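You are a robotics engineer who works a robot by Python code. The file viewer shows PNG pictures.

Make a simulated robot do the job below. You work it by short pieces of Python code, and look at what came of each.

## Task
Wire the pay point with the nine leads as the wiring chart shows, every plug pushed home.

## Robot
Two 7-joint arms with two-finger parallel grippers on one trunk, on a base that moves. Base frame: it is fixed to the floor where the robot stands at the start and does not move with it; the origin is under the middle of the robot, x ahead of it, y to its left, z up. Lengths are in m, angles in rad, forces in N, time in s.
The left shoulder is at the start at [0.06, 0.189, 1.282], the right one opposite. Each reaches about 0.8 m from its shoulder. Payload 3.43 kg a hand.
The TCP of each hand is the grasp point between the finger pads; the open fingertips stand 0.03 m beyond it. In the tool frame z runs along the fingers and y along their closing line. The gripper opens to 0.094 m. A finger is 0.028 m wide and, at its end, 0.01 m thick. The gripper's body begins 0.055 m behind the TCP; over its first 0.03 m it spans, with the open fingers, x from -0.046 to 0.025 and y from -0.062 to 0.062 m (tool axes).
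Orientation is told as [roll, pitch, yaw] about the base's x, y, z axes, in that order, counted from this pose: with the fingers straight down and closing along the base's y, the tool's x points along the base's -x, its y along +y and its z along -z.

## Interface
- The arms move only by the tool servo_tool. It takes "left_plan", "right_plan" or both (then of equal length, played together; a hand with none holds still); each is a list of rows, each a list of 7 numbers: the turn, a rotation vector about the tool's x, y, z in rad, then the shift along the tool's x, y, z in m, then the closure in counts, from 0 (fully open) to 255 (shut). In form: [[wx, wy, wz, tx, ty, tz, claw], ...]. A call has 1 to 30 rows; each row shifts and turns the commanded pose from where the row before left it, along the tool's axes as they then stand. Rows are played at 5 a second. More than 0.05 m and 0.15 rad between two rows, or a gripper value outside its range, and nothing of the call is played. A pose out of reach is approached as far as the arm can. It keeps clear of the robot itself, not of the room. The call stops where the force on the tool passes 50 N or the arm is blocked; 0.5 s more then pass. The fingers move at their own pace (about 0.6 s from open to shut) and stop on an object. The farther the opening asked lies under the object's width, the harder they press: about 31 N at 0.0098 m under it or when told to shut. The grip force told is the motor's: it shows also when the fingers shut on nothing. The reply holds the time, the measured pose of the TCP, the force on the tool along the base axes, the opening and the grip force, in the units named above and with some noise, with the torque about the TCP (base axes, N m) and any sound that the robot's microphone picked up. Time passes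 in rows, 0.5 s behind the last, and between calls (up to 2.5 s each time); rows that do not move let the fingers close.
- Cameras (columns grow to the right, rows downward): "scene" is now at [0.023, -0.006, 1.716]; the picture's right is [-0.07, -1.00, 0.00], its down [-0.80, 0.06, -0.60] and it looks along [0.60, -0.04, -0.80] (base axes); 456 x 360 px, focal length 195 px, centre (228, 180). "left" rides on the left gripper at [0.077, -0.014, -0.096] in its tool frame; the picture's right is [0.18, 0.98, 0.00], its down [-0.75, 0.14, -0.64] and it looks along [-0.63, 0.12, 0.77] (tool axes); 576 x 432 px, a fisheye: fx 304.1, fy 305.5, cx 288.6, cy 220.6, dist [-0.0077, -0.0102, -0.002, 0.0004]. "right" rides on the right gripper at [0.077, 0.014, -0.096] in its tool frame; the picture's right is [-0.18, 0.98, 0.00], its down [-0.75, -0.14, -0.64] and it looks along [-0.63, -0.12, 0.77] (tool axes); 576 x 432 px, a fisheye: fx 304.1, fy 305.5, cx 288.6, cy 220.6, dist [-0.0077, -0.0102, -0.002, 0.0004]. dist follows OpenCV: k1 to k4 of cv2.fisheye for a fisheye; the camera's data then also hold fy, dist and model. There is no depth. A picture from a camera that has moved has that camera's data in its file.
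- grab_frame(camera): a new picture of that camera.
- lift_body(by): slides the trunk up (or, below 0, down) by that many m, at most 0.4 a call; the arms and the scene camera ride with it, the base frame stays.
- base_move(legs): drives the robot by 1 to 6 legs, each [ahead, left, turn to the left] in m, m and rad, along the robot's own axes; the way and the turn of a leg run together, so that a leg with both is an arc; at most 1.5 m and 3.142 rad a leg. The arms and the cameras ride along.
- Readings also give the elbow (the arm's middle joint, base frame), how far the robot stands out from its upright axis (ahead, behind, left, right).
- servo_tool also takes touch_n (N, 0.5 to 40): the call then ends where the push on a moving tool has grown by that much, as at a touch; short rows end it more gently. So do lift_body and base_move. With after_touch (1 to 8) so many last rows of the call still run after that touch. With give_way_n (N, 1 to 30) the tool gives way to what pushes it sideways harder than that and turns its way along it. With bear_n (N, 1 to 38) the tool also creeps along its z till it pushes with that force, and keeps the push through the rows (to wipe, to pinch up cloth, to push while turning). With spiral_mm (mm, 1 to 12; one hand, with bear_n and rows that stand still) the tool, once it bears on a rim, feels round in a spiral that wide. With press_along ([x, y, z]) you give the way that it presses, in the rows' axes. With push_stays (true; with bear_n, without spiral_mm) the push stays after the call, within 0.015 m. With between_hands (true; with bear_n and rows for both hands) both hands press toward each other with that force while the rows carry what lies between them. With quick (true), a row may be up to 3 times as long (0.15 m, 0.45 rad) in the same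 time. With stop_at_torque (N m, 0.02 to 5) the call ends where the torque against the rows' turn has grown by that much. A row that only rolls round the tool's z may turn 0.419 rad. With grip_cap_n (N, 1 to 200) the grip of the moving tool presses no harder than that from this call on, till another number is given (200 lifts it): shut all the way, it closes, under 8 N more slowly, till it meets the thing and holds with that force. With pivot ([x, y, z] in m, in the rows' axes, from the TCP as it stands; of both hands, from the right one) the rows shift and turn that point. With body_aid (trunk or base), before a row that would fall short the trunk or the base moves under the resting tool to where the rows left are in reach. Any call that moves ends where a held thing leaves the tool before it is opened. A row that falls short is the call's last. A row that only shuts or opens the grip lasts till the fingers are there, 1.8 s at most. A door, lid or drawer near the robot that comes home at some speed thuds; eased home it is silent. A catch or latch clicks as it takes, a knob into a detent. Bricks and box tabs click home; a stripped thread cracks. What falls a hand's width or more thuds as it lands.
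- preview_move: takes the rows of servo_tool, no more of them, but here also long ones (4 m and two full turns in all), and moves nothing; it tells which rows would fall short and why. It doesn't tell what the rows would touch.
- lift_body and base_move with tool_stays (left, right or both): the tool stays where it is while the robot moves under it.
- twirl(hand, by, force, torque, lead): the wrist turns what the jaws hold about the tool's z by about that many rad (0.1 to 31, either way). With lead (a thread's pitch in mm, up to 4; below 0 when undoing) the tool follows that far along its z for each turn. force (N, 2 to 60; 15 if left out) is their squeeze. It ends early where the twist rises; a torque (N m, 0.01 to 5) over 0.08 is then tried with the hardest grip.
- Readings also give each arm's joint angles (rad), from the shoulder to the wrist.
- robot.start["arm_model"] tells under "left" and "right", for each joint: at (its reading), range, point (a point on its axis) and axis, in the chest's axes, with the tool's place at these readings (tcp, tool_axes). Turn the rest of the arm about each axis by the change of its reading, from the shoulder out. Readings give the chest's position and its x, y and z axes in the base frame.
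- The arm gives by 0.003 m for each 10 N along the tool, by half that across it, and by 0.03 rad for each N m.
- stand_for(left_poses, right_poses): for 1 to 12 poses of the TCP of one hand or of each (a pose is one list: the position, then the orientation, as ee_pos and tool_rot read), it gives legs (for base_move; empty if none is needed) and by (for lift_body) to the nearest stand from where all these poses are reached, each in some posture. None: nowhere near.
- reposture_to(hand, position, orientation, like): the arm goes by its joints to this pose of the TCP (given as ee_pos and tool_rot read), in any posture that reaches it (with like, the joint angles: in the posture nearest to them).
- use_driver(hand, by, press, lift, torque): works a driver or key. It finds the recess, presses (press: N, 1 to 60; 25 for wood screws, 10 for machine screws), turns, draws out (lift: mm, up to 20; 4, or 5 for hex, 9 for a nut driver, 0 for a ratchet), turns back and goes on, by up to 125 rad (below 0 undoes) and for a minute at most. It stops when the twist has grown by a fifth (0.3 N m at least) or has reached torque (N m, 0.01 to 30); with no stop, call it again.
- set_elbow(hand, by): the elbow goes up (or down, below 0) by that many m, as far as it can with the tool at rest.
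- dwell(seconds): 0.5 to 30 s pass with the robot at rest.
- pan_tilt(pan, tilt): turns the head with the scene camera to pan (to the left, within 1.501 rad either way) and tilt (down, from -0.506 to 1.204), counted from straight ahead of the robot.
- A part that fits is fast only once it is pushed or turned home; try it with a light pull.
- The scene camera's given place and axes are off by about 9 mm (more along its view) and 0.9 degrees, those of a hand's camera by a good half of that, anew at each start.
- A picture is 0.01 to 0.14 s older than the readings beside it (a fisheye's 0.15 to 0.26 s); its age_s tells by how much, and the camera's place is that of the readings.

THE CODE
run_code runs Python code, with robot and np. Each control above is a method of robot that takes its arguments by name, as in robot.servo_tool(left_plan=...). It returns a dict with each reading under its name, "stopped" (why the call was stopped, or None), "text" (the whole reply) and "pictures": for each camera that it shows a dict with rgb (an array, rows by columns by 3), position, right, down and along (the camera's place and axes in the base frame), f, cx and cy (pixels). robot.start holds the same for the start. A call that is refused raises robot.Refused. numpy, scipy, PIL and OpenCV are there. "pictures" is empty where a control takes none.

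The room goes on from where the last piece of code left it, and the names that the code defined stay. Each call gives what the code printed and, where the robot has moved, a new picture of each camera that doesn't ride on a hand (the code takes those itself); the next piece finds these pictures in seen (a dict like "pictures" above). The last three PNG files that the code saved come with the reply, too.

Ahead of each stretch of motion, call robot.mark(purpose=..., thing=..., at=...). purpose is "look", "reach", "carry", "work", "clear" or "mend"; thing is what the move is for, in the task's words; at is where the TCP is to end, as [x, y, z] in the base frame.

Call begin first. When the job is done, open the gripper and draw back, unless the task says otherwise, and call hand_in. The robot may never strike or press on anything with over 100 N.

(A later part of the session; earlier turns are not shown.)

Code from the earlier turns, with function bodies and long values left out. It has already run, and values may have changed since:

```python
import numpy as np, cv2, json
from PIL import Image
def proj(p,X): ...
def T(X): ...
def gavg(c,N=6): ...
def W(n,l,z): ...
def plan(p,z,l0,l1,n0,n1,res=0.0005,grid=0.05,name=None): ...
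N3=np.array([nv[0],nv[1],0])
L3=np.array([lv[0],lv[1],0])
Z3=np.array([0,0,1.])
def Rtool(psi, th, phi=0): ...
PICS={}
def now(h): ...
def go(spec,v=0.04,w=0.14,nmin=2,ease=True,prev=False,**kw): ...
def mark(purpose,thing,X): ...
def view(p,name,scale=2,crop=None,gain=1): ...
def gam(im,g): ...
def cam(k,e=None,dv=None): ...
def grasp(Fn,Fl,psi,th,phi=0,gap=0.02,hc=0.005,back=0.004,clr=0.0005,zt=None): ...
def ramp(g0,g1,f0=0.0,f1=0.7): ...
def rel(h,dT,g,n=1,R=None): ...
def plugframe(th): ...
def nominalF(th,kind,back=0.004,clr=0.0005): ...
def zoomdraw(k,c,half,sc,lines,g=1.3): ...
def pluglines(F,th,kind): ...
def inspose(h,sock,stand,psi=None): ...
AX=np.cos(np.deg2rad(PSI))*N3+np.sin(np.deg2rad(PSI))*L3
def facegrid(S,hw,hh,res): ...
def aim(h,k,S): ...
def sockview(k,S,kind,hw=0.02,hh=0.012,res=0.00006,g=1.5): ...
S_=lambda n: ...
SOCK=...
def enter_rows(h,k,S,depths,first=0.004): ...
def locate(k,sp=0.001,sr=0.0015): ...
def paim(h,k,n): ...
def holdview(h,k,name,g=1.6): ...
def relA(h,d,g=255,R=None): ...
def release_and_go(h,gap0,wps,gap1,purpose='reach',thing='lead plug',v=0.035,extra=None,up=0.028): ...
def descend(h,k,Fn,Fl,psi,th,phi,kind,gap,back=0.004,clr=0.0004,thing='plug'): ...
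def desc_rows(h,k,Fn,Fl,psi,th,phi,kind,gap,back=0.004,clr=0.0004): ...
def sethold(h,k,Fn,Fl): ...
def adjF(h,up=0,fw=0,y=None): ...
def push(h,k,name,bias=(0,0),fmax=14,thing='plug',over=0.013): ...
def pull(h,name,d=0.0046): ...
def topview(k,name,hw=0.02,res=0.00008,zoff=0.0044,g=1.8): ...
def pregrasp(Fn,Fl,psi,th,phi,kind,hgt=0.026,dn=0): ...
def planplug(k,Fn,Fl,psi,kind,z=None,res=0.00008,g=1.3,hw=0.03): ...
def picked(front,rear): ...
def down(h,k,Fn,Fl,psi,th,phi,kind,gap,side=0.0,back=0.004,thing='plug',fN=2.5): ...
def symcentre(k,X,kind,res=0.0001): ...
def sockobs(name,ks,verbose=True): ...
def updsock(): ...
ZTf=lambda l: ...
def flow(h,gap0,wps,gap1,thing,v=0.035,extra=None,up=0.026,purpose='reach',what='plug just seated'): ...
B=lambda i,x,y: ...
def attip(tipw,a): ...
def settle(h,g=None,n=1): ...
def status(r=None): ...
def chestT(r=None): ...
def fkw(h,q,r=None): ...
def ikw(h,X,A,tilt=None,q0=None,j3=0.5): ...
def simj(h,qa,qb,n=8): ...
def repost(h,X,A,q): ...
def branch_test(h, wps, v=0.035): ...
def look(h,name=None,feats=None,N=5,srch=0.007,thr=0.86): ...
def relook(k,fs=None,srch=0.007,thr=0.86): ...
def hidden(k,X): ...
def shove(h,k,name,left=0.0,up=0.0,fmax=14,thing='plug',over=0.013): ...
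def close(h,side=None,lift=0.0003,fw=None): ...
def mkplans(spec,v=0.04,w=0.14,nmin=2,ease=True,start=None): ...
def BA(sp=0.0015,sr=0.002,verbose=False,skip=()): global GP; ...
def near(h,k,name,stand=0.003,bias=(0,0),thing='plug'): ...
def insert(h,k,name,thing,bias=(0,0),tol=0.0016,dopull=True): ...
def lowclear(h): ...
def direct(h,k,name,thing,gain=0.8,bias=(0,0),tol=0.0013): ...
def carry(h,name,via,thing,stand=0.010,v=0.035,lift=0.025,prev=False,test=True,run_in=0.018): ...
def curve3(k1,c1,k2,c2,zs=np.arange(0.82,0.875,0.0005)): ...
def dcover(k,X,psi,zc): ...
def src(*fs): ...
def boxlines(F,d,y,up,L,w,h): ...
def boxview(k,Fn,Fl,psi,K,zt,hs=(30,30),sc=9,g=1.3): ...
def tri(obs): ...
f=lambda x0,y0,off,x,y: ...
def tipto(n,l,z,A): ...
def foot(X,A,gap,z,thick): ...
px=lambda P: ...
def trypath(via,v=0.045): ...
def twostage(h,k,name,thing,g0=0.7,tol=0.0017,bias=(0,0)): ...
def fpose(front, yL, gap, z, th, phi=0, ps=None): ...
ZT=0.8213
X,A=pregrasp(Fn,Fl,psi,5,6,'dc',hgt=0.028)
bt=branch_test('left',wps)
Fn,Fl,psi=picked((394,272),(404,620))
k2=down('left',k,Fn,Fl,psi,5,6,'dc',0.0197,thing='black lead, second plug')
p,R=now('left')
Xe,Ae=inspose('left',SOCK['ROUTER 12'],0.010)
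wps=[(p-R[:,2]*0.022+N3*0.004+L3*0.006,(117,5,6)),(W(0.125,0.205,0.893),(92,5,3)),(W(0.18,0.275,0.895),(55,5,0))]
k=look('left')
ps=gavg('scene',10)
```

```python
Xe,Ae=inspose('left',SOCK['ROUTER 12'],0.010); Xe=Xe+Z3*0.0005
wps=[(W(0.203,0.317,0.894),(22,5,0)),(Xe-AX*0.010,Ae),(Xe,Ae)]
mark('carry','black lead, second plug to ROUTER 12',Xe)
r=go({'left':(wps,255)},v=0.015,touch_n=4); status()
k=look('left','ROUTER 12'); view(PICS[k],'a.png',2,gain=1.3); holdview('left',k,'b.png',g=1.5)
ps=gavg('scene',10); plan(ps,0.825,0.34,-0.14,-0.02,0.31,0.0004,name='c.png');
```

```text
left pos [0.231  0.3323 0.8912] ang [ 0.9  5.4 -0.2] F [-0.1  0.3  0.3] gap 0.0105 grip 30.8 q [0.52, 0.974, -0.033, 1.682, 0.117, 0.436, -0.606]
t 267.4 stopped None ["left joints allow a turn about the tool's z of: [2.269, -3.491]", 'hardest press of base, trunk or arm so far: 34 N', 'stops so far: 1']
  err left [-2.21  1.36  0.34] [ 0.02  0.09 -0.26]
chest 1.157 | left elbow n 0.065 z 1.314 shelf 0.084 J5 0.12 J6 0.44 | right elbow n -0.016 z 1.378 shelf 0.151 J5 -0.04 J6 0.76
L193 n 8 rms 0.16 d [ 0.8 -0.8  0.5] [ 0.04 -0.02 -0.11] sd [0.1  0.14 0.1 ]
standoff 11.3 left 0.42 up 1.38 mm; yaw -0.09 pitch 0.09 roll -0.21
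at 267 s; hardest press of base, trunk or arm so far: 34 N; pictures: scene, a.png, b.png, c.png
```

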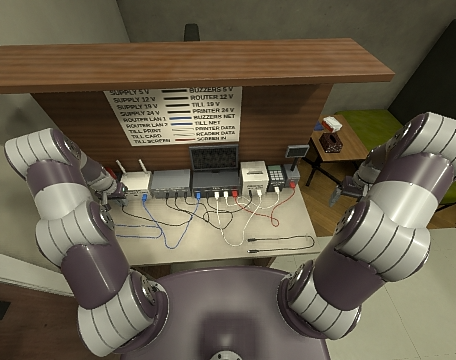

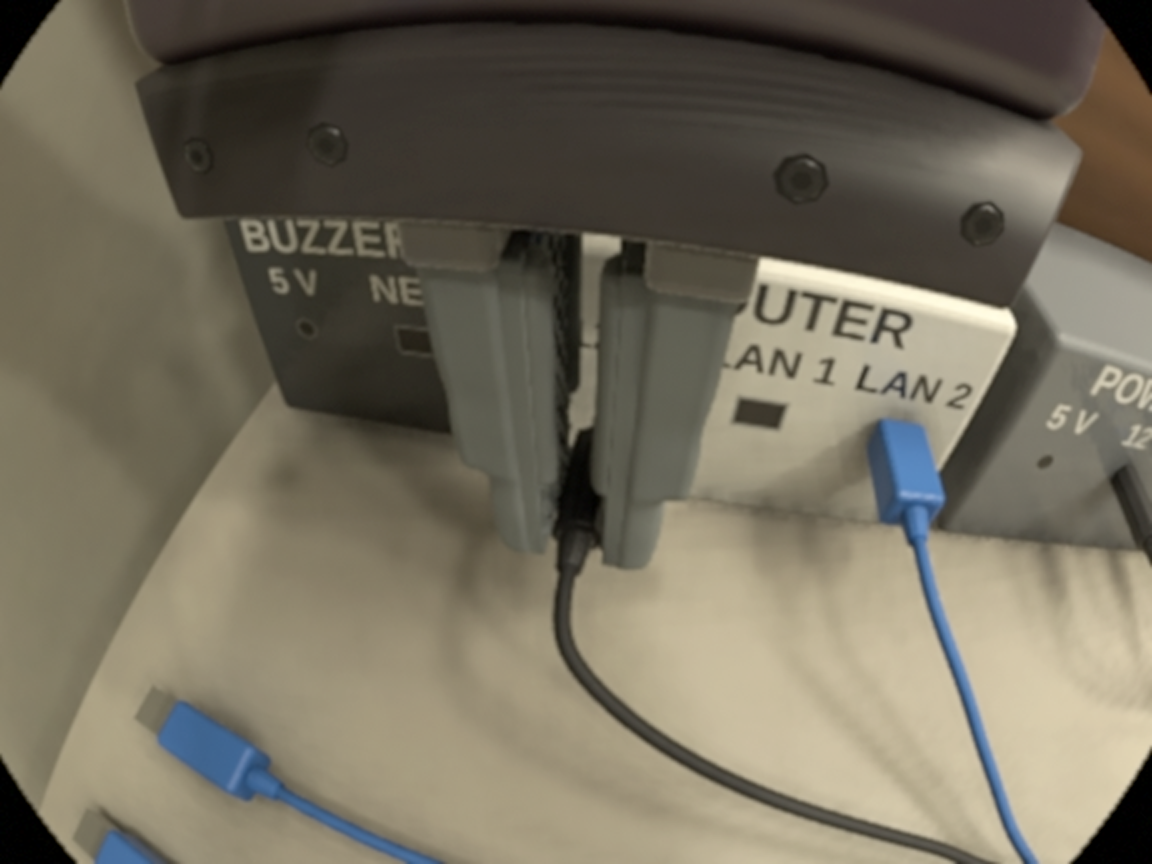

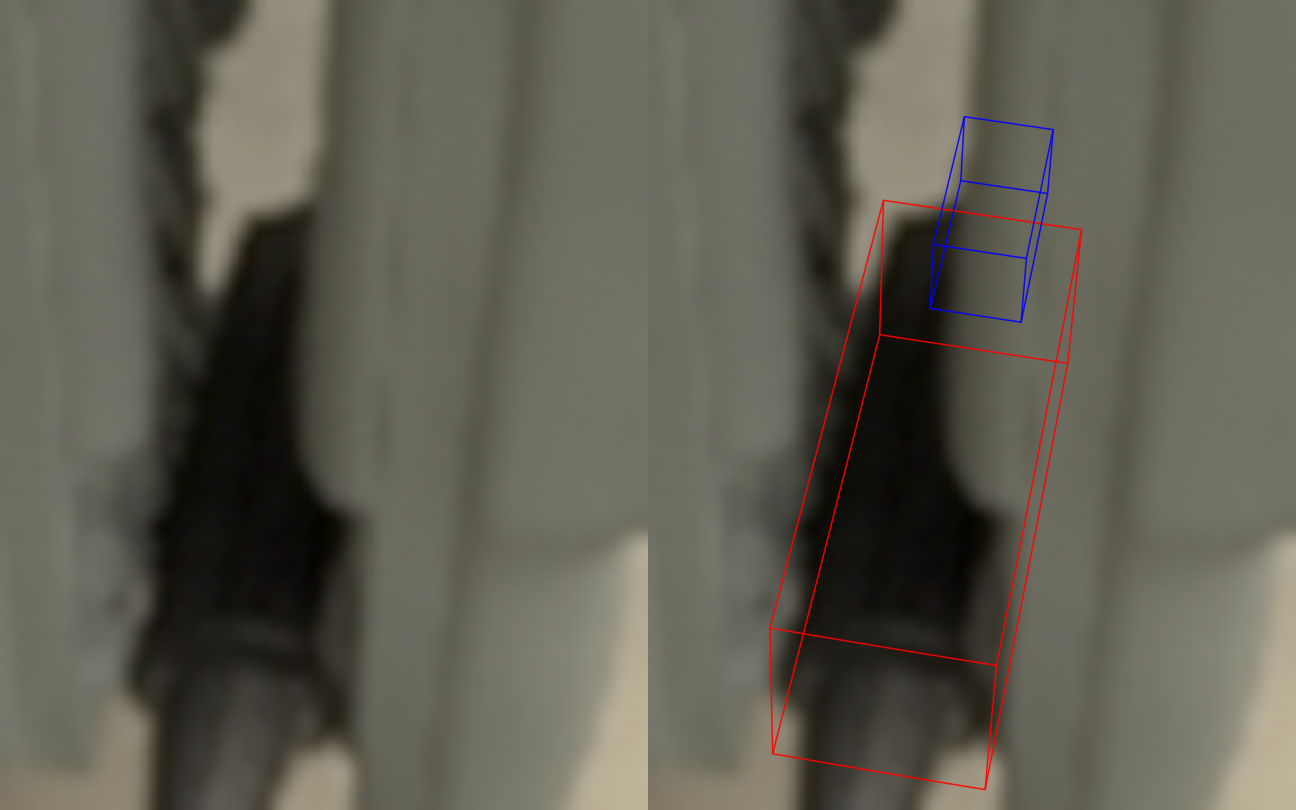

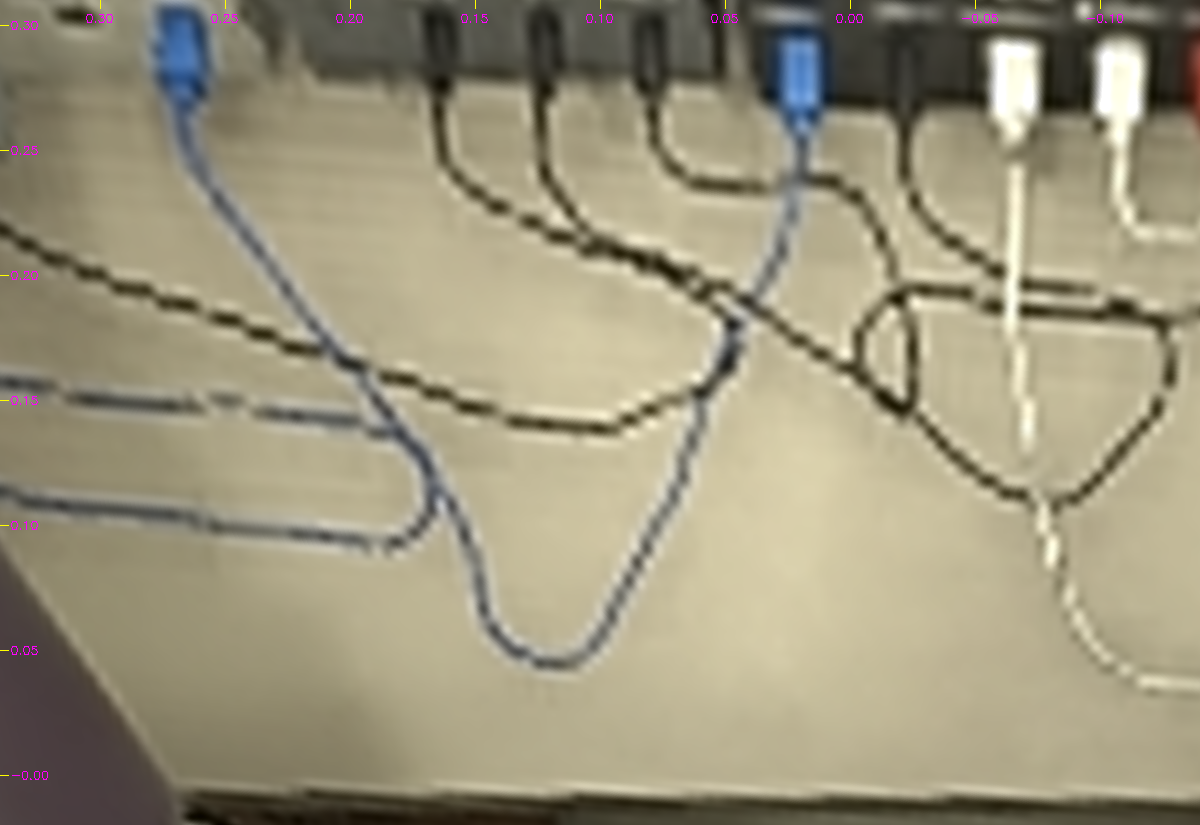

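```python
k,ok=twostage('left',k,'ROUTER 12','black lead, second plug',g0=0.8); print(k,ok); view(PICS[k],'a.png',2,gain=1.3)
ZT=0.8212
Image.fromarray(np.hstack([planplug('L193',0.159,0.426,85,'rj'),planplug('L161',0.159,0.426,85,'rj'),planplug('L161',0.116,0.431,85,'rj')])).save('c.png')
```

```text
near: F [-0.3  0.2 -0.1] None
L194 n 8 rms 0.15 d [-1.6  0.8  1.3] [ 0.02 -0.03 -0.03] sd [0.1  0.11 0.1 ]
standoff 3.2 left -0.14 up 0.85 mm; yaw -0.13 pitch 0.12 roll 0.26
push: stopped in row 12 (l ['heard: snap'] F [-5.6 -0.5  1.5]
chest 1.159 | left elbow n 0.081 z 1.299 shelf 0.078 J5 0.07 J6 0.52 | right elbow n -0.012 z 1.377 shelf 0.147 J5 -0.04 J6 0.76
L195 n 14 rms 0.14 d [-1.2  0.9  0.7] [ 0.03 -0.03 -0.05] sd [0.07 0.07 0.07]
standoff -10.2 left -0.18 up -0.87 mm; yaw -0.14 pitch -0.78 roll -0.07
pull: F [ 1.7 -3.  -1. ] gap 0.0105 None []
L196 n 14 rms 0.14 d [-1.5  0.1  0.5] [-0.02 -0.01 -0.03] sd [0.07 0.07 0.07]
standoff -10.2 left -0.16 up -0.76 mm; yaw -0.24 pitch 0.24 roll 0.26
L196 True
at 272 s; hardest press of base, trunk or arm so far: 34 N; pictures: scene, b.png, a.png
```

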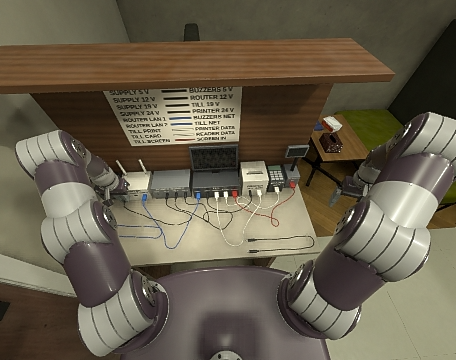

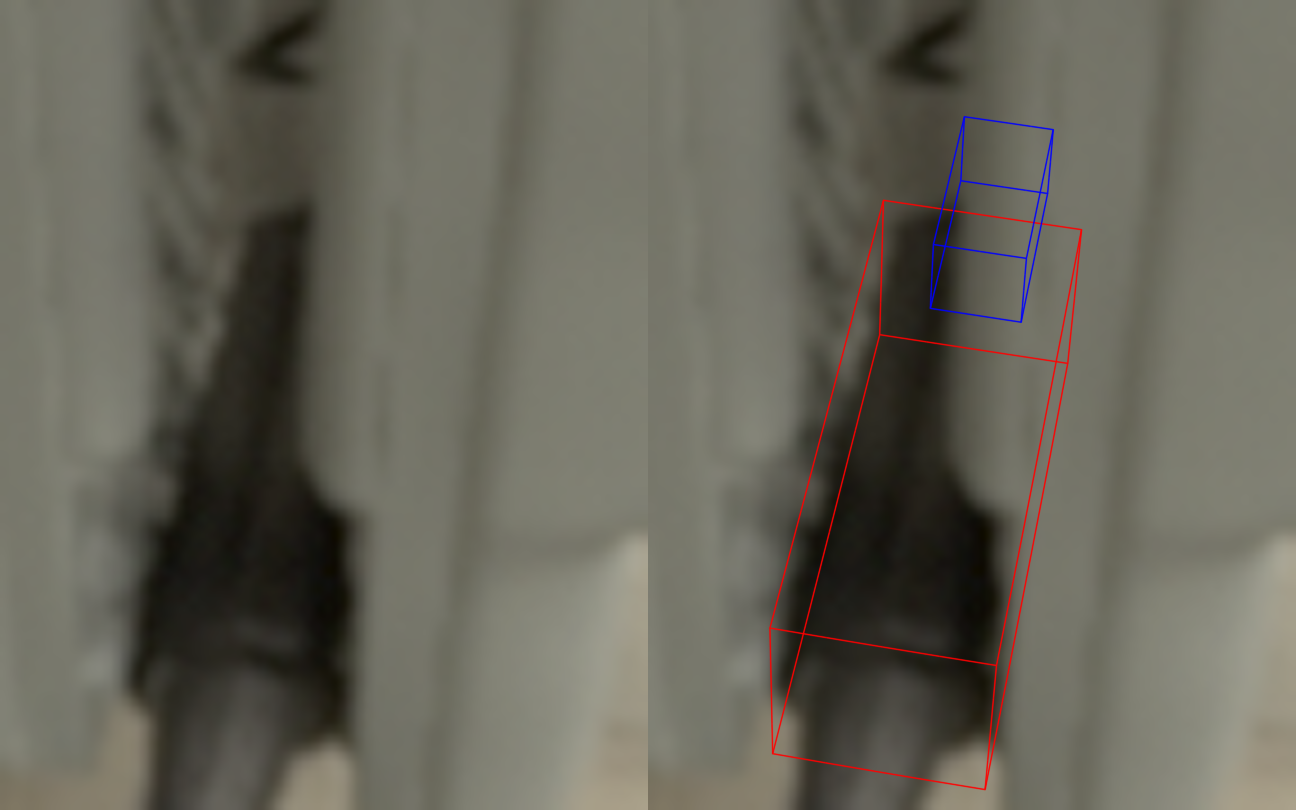

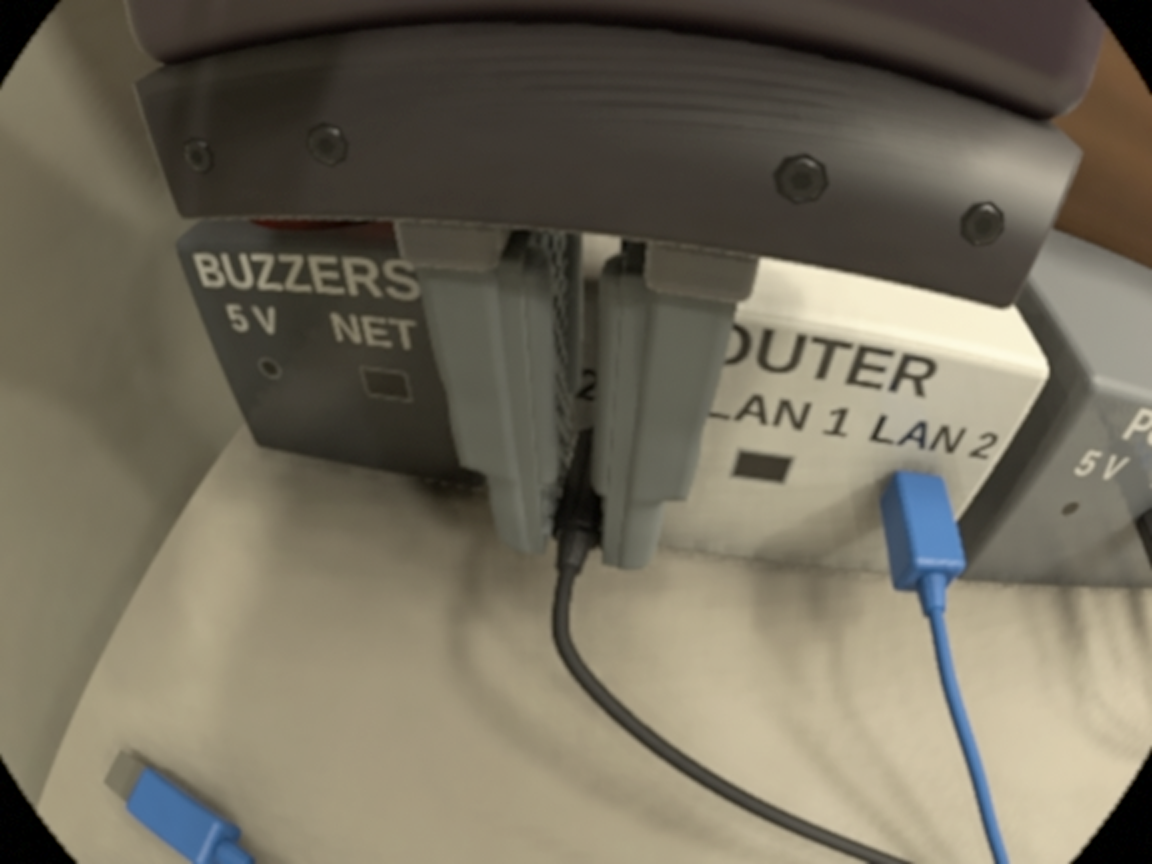

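```python
ZT=0.8212
Image.fromarray(np.hstack([planplug('L193',0.159,0.426,85,'rj'),planplug('L161',0.116,0.431,85,'rj')])).save('c.png')
def cyl(kk,cn,cl,r_,z0,z1,crop,sc=4):
    im=cv2.resize(gam(np.rot90(PICS[kk]['rgb'],2).copy(),1.4)[crop[1]:crop[3],crop[0]:crop[2]],None,fx=sc,fy=sc,interpolation=cv2.INTER_CUBIC)
    t=np.linspace(0,2*np.pi,60)
    for z in (z0,z1):
        uv=proj(cam(kk),np.array([W(cn+r_*np.cos(a),cl+r_*np.sin(a),z) for a in t])); xy=np.c_[575.5-uv[:,0]-crop[0],431.5-uv[:,1]-crop[1]]*sc
        cv2.polylines(im,[xy.round().astype(np.int32)],False,(0,255,0),1)
    return im
args=(0.338,0.412,0.04,0.904,0.96)
Image.fromarray(np.hstack([cyl('L159',*args,(466,40,576,210)),cyl('L179',*args,(10,10,130,180)),cyl('L185',*args,(0,10,120,180))])).save('a.png')
```

```text
at 272 s; hardest press of base, trunk or arm so far: 34 N; pictures: c.png, a.png
```

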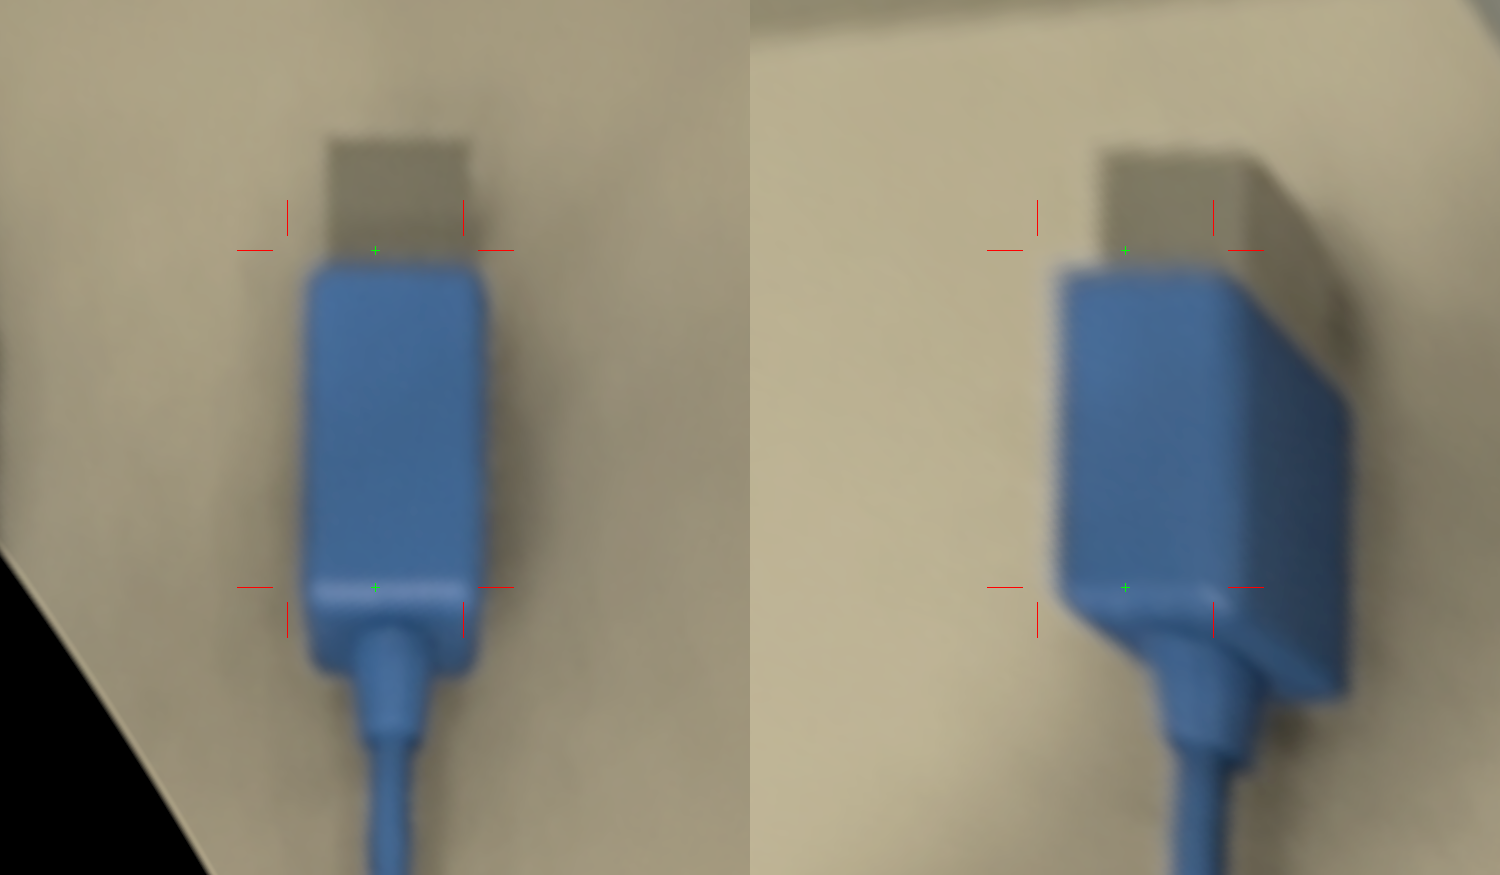

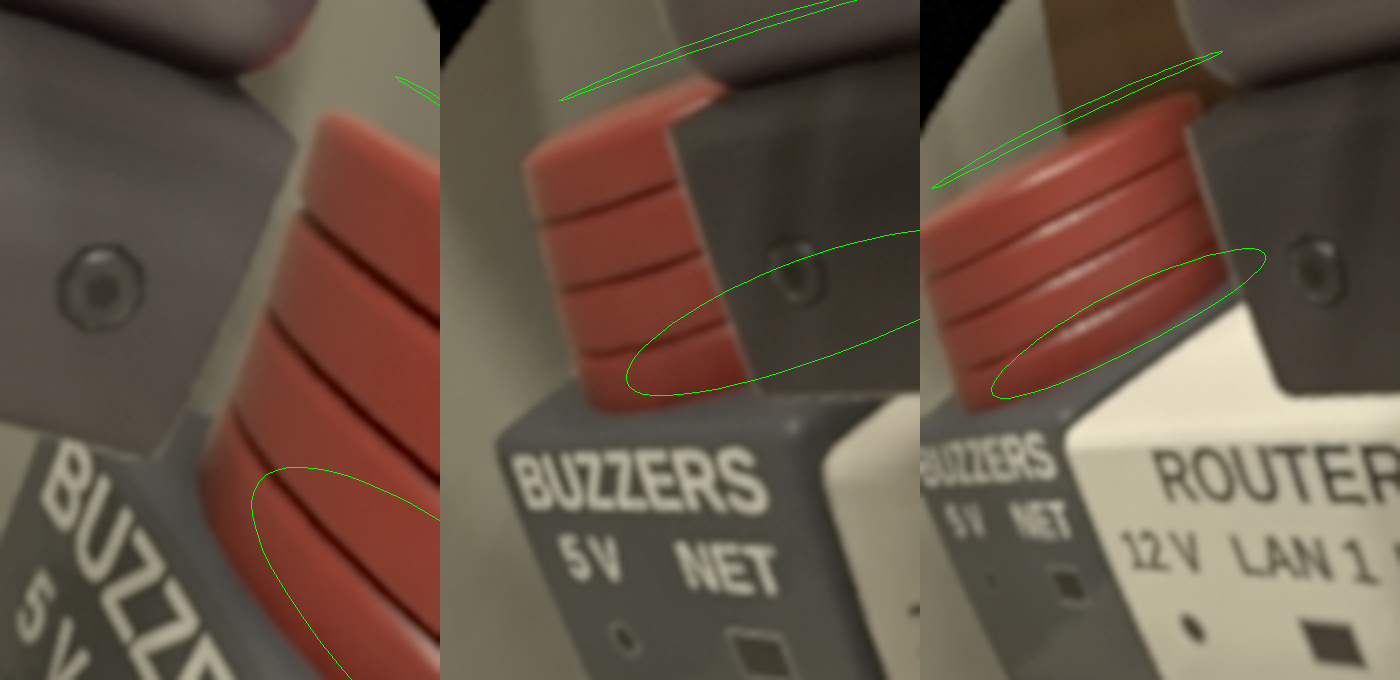

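```python
args=(0.331,0.412,0.041,0.905,0.951)
Image.fromarray(np.hstack([cyl('L159',*args,(466,40,576,210)),cyl('L179',*args,(10,10,130,180)),cyl('L185',*args,(0,10,120,180))])).save('a.png')
for th_,bk in ((7,0.004),(12,0.004),(15,0.004),(15,0.006),(18,0.004),(13,0.008)):
    F_=nominalF(th_,'rj',back=bk); R_t=Rtool(0,th_); p_=W(0.283,0.392,0.8624)-R_t@F_
    print(th_,bk,'body front lower edge',T(p_+R_t@np.array([-0.046,0,-0.055])).round(4))
```

```text
7 0.004 body front lower edge [0.3004 0.392  0.9486]
12 0.004 body front lower edge [0.2926 0.392  0.9525]
15 0.004 body front lower edge [0.2879 0.392  0.9545]
15 0.006 body front lower edge [0.2859 0.392  0.9545]
18 0.004 body front lower edge [0.2832 0.392  0.9563]
13 0.008 body front lower edge [0.2871 0.392  0.9532]
at 272 s; hardest press of base, trunk or arm so far: 34 N; pictures: a.png
```

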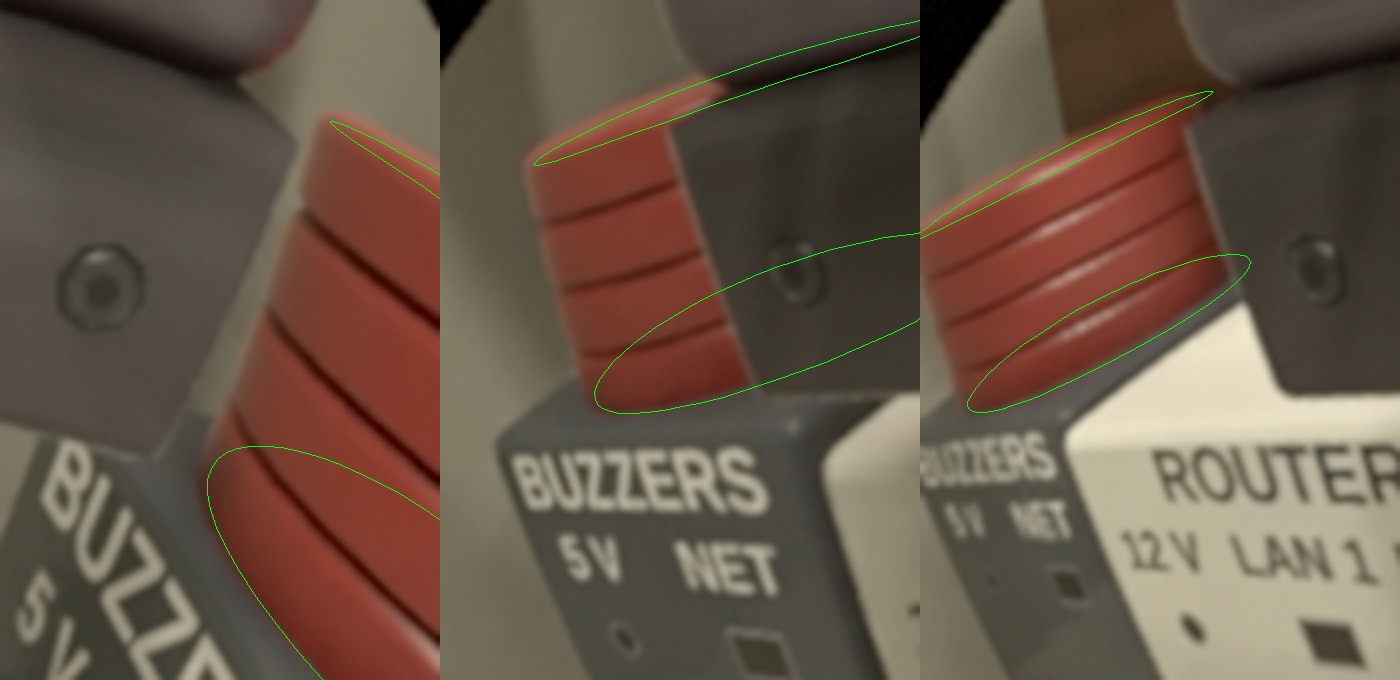

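```python
_=planplug('L193',0.159,0.426,85,'rj'); Fn,Fl,psi=picked((397,264),(392,603))
ZT=0.8210
X,A=pregrasp(Fn,Fl,psi,8,0,'rj',hgt=0.026); print(T(X))
wps=[(W(0.212,0.352,0.918),(30,6,0)),(X,A)]
bt=branch_test('left',wps); print(bt)
if 'every row' in bt[1]:
    r=flow('left',0.0195,wps,0.023,'second blue lead, first plug',v=0.035,what='black plug in ROUTER 12')
    if r:
        status(); k=look('left'); view(PICS[k],'a.png',2,gain=1.3); Image.fromarray(planplug(k,Fn,Fl,psi,'rj')).save('b.png')
```

```text
F [0.1607 0.4247 0.8332] psi 84.2 len 0.0271
[0.158  0.3992 0.8789]
(12, 'every row is in reach')
opened: gap 0.0197 F [0.7, 0.1, 0.3] None
left pos [0.1555 0.4    0.8784] ang [84.2  7.8  0.1] F [0.4 0.1 0.6] gap 0.0227 grip 0.0 q [0.675, 0.906, 0.082, 1.738, -0.3, 0.333, 1.077]
t 277.0 stopped None ["left joints allow a turn about the tool's z of: [4.014, -1.92]", 'hardest press of base, trunk or arm so far: 34 N', 'stops so far: 1']
chest z 1.1592
chest 1.159 | left elbow n 0.041 z 1.317 shelf 0.105 J5 -0.30 J6 0.33 | right elbow n -0.012 z 1.379 shelf 0.147 J5 -0.04 J6 0.76
L197 n 4 rms 0.05 d [-1.1  1.   1. ] [-0.   -0.01  0.02] sd [0.43 0.24 0.3 ]
at 277 s; hardest press of base, trunk or arm so far: 34 N; pictures: scene, a.png, b.png
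```

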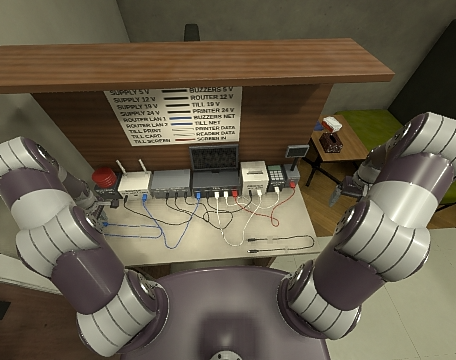

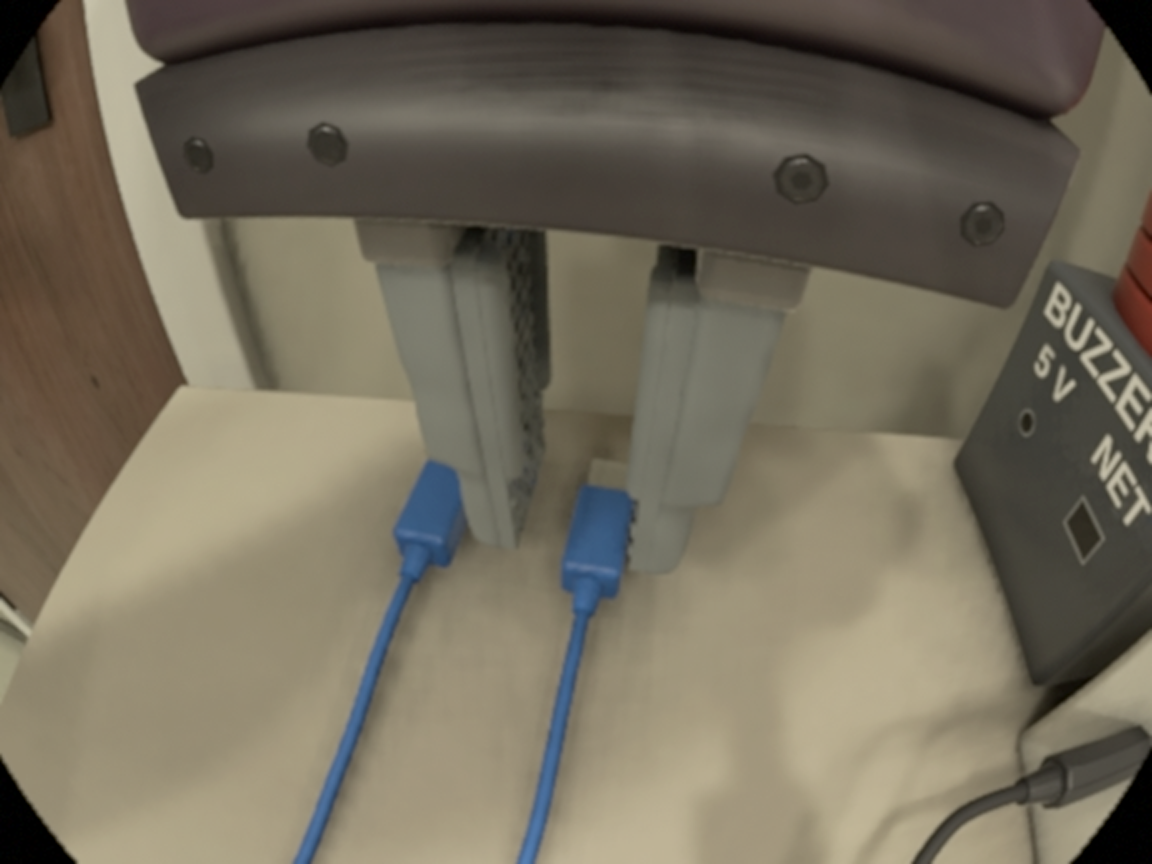

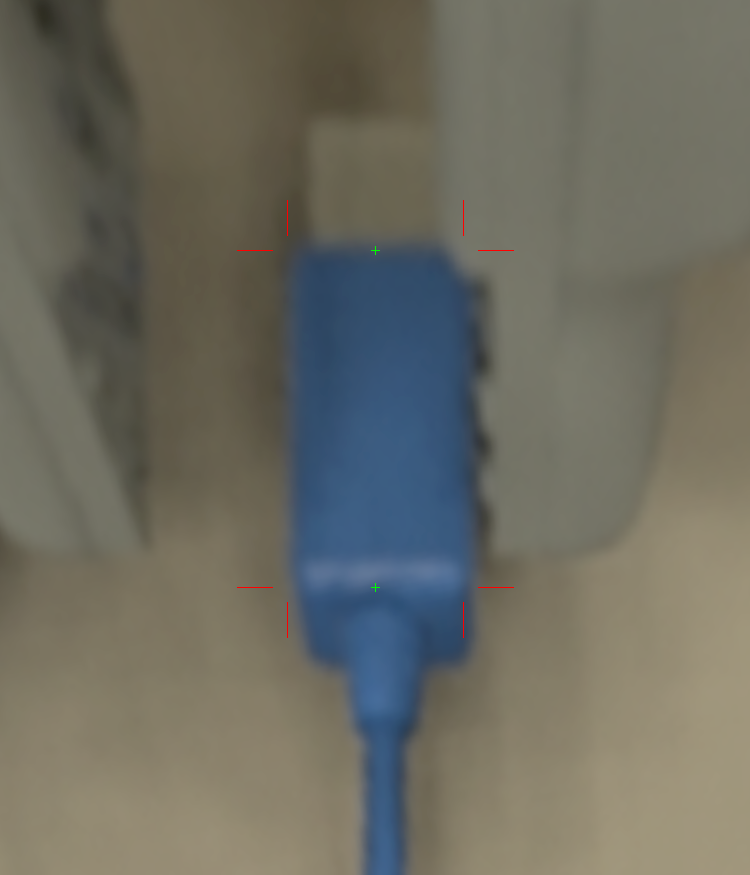

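```python
Fn,Fl,psi=picked((379,244),(382,583))
k2=down('left',k,Fn,Fl,psi,8,0,'rj',0.023,thing='second blue lead, first plug')
if k2:
    k=k2
    if lowclear('left')<0.0035: k=close('left'); view(PICS[k],'a.png',2,gain=1.3)
```

```text
F [0.161  0.4252 0.833 ] psi 84.7 len 0.0271
down: stopped in row 8 (left hand):  reading-target [-0.1 -0.8 -1.4] F [0.4, 0.3, 0.9] q [0.67, 0.97, 0.106, 1.684, -0.361, 0.302, 1.152]
L198 n 2 rms 0.1 d [-1.3  0.8  0. ] [-0.    0.    0.01] sd [0.88 0.41 0.37]
seen-target [-0.1 -0.4 -0.5] tips over counter -0.5 mm ang [84.7  8.2  0.1]
fw 0.0 side 0.0 gap 0.0138 grip 30.8 F [0.0, 0.2, 0.6] None
L199 n 2 rms 0.08 d [-0.3  0.   0.5] [-0.   -0.01  0.  ] sd [0.79 0.38 0.35]
vision-nominal: fw 0.0 up 0.5 side 0.7
at 280 s; hardest press of base, trunk or arm so far: 34 N; pictures: scene, b.png, a.png
```

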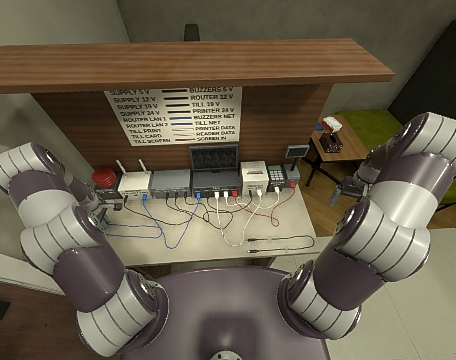

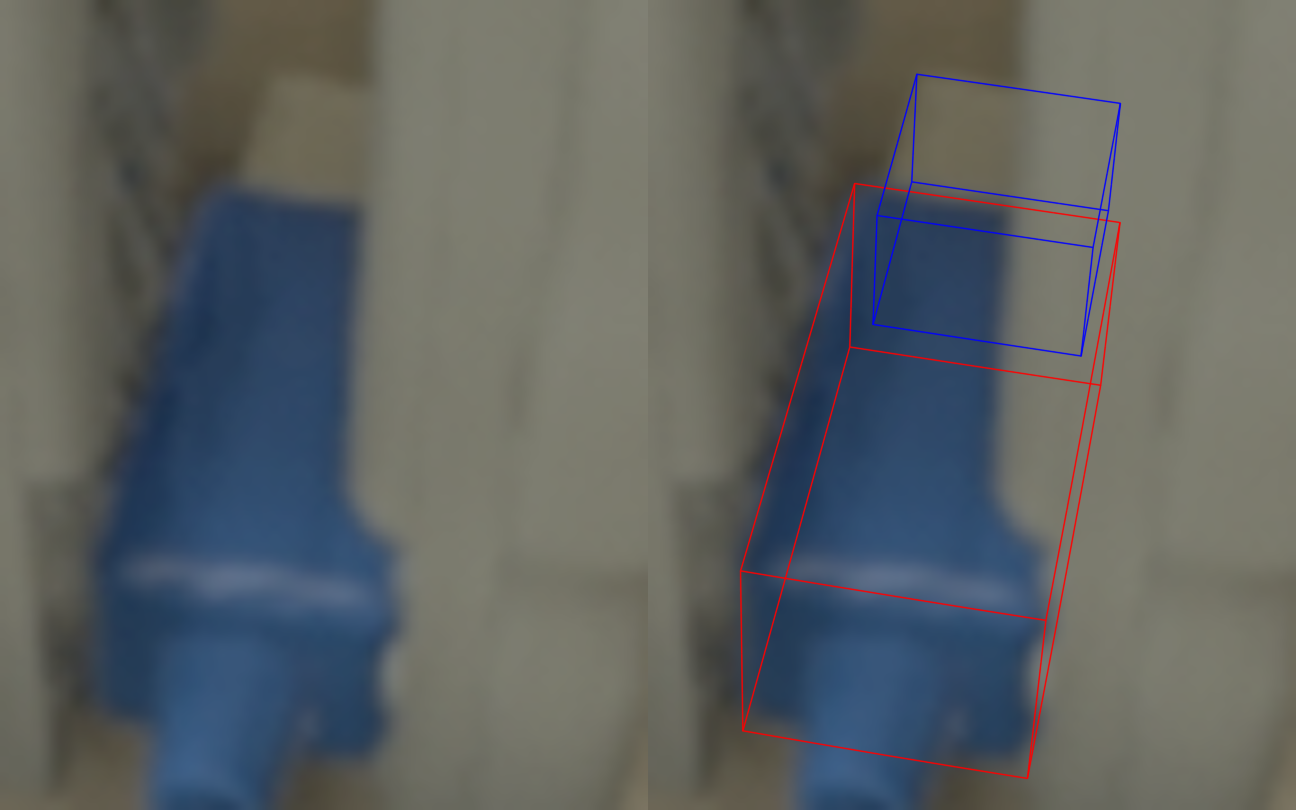

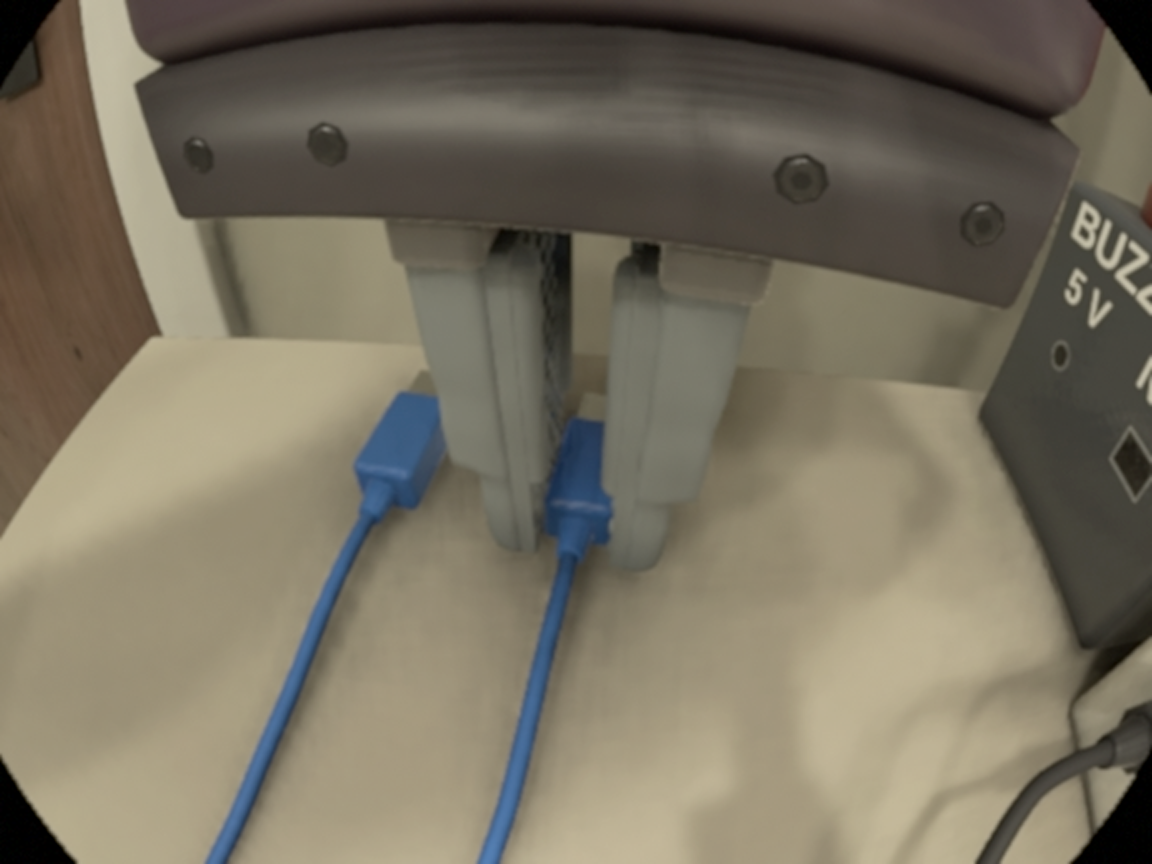

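```python
via=[(W(0.172,0.375,0.897),(66,8,0)),(W(0.197,0.325,0.908),(32,7,0)),(W(0.212,0.297,0.902),(9,8,0))]
k2=carry('left','ROUTER LAN1',via,'second blue lead, first plug',lift=0.02,v=0.03,run_in=0.011,off=(0,0.0003))
if k2: k=k2
```

```text
left pos [0.2265 0.2892 0.8882] ang [ 0.8  8.4 -0.1] F [-0.2 -0.6 -1.3] gap 0.0138 grip 31.3 q [0.449, 0.855, 0.108, 1.761, 0.223, 0.288, -0.641]
t 283.9 stopped None ["left joints allow a turn about the tool's z of: [2.269, -3.665]", 'hardest press of base, trunk or arm so far: 34 N', 'stops so far: 1']
chest 1.159 | left elbow n 0.072 z 1.327 shelf 0.073 J5 0.22 J6 0.29 | right elbow n -0.012 z 1.379 shelf 0.147 J5 -0.04 J6 0.76
L200 n 10 rms 0.07 d [-0.3  1.1  0.7] [-0.02  0.    0.  ] sd [0.09 0.17 0.1 ]
standoff 12.1 left -1.15 up 0.59 mm; yaw -0.13 pitch 0.10 roll -0.06
at 284 s; hardest press of base, trunk or arm so far: 34 N; pictures: scene, a.png, b.png, c.png
```

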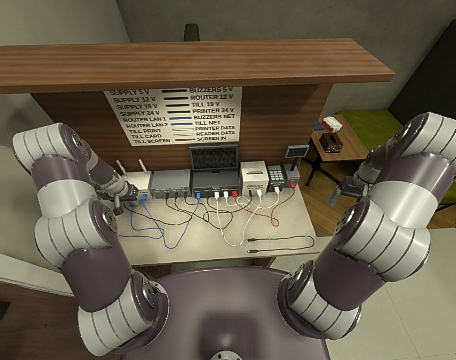

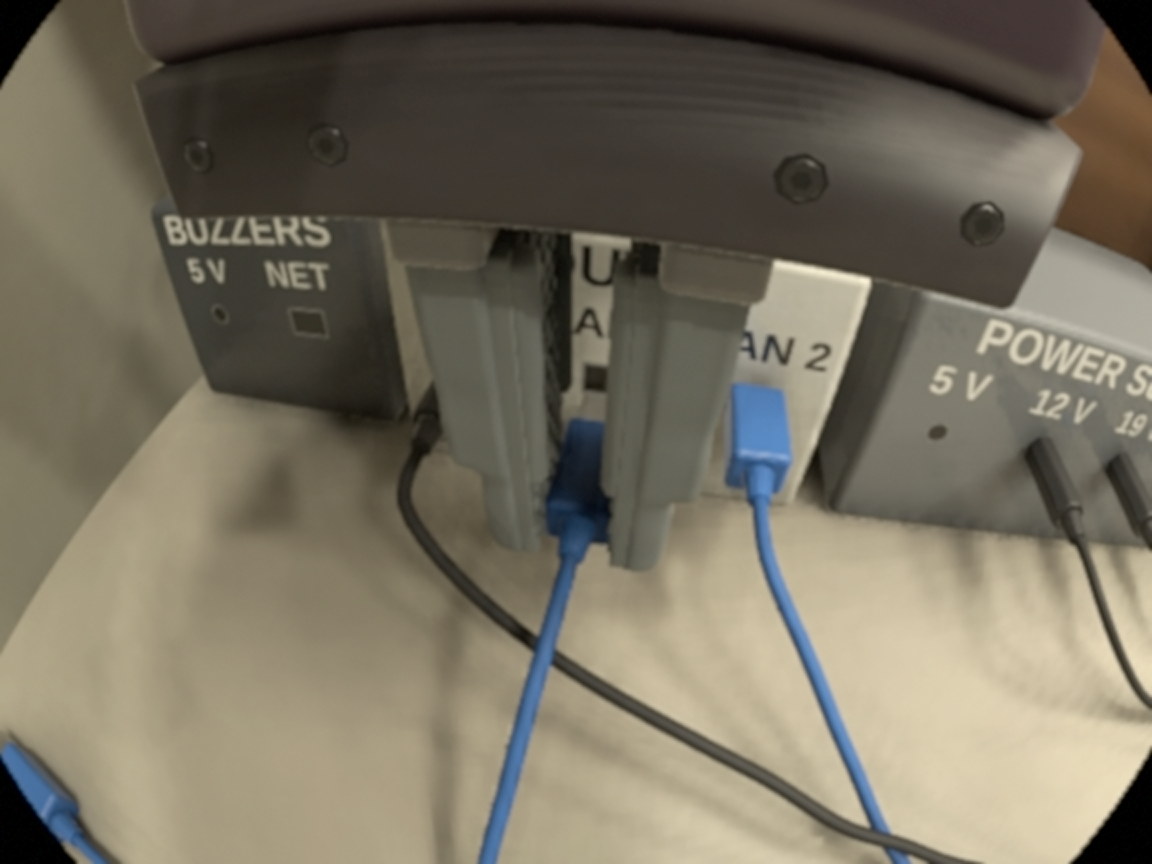

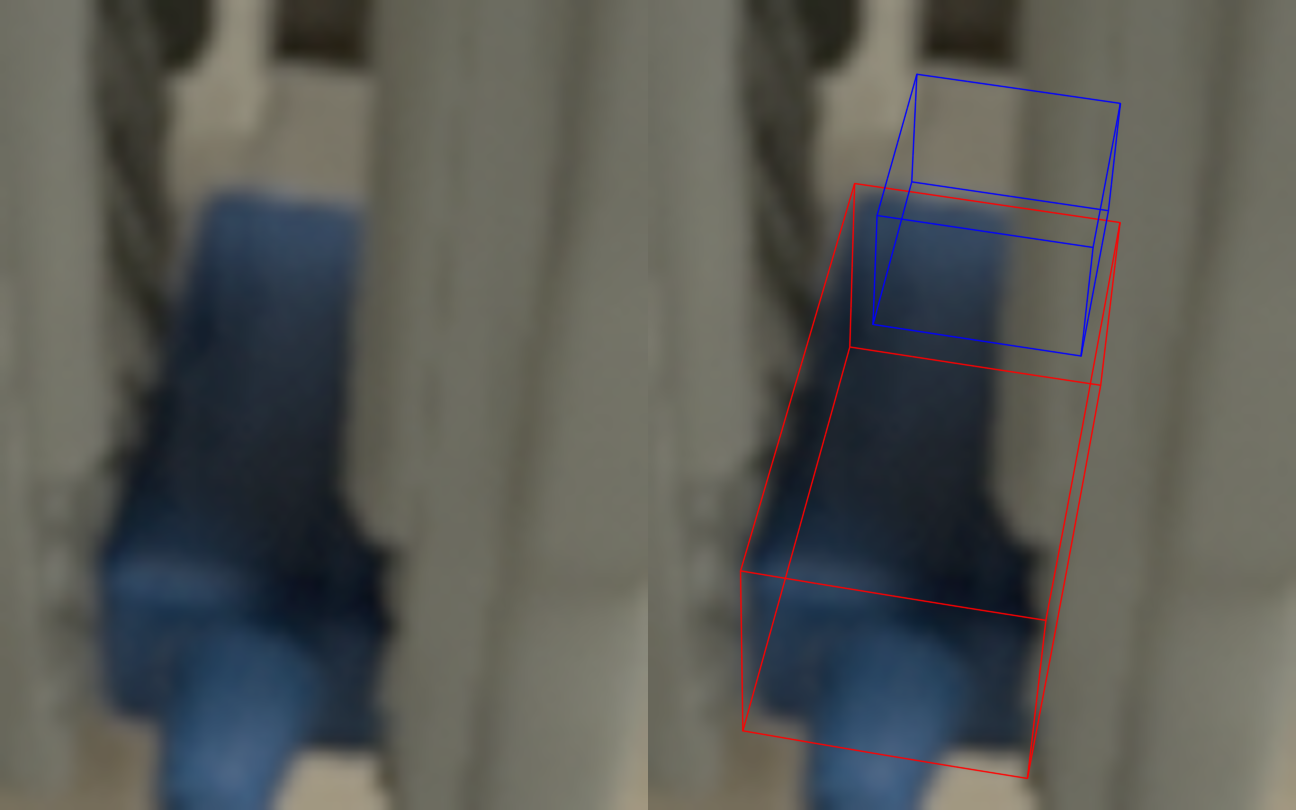

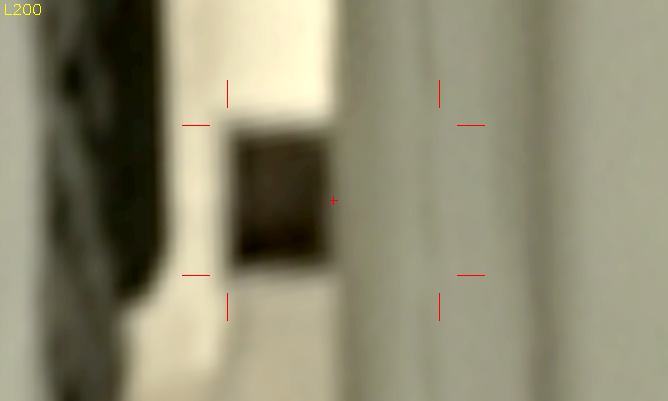

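```python
k,ok=twostage('left',k,'ROUTER LAN1','second blue lead, first plug',g0=0.75); print(k,ok); view(PICS[k],'a.png',2,gain=1.3)
ZT=0.8210
Image.fromarray(np.hstack([planplug('L200',0.118,0.430,85,'rj'),planplug('L199',0.118,0.430,85,'rj')])).save('c.png')
```

```text
near: F [ 0.3 -0.1  0.1] None
L201 n 11 rms 0.08 d [-0.8  0.6 -1.4] [-0.04  0.02 -0.01] sd [0.08 0.16 0.09]
standoff 2.8 left -0.85 up 0.44 mm; yaw -0.10 pitch 0.23 roll -0.05
push: stopped in row 12 (l ['heard: snap'] F [-4.7  0.9  1.2]
chest 1.159 | left elbow n 0.080 z 1.314 shelf 0.070 J5 0.16 J6 0.37 | right elbow n -0.015 z 1.378 shelf 0.150 J5 -0.04 J6 0.76
L202 n 12 rms 0.08 d [-0.4  0.8  0.1] [-0.03 -0.01 -0.03] sd [0.08 0.15 0.07]
standoff -11.3 left -0.21 up 0.06 mm; yaw 0.06 pitch -0.53 roll -0.18
pull: F [ 2.9 -0.6 -1.8] gap 0.0138 None []
L203 n 12 rms 0.08 d [-0.3  0.6  1.3] [-0.03 -0.01 -0.02] sd [0.08 0.15 0.07]
standoff -11.3 left -0.22 up 0.12 mm; yaw -0.02 pitch 0.07 roll 0.28
L203 True
at 289 s; hardest press of base, trunk or arm so far: 34 N; pictures: scene, b.png, a.png, c.png
```

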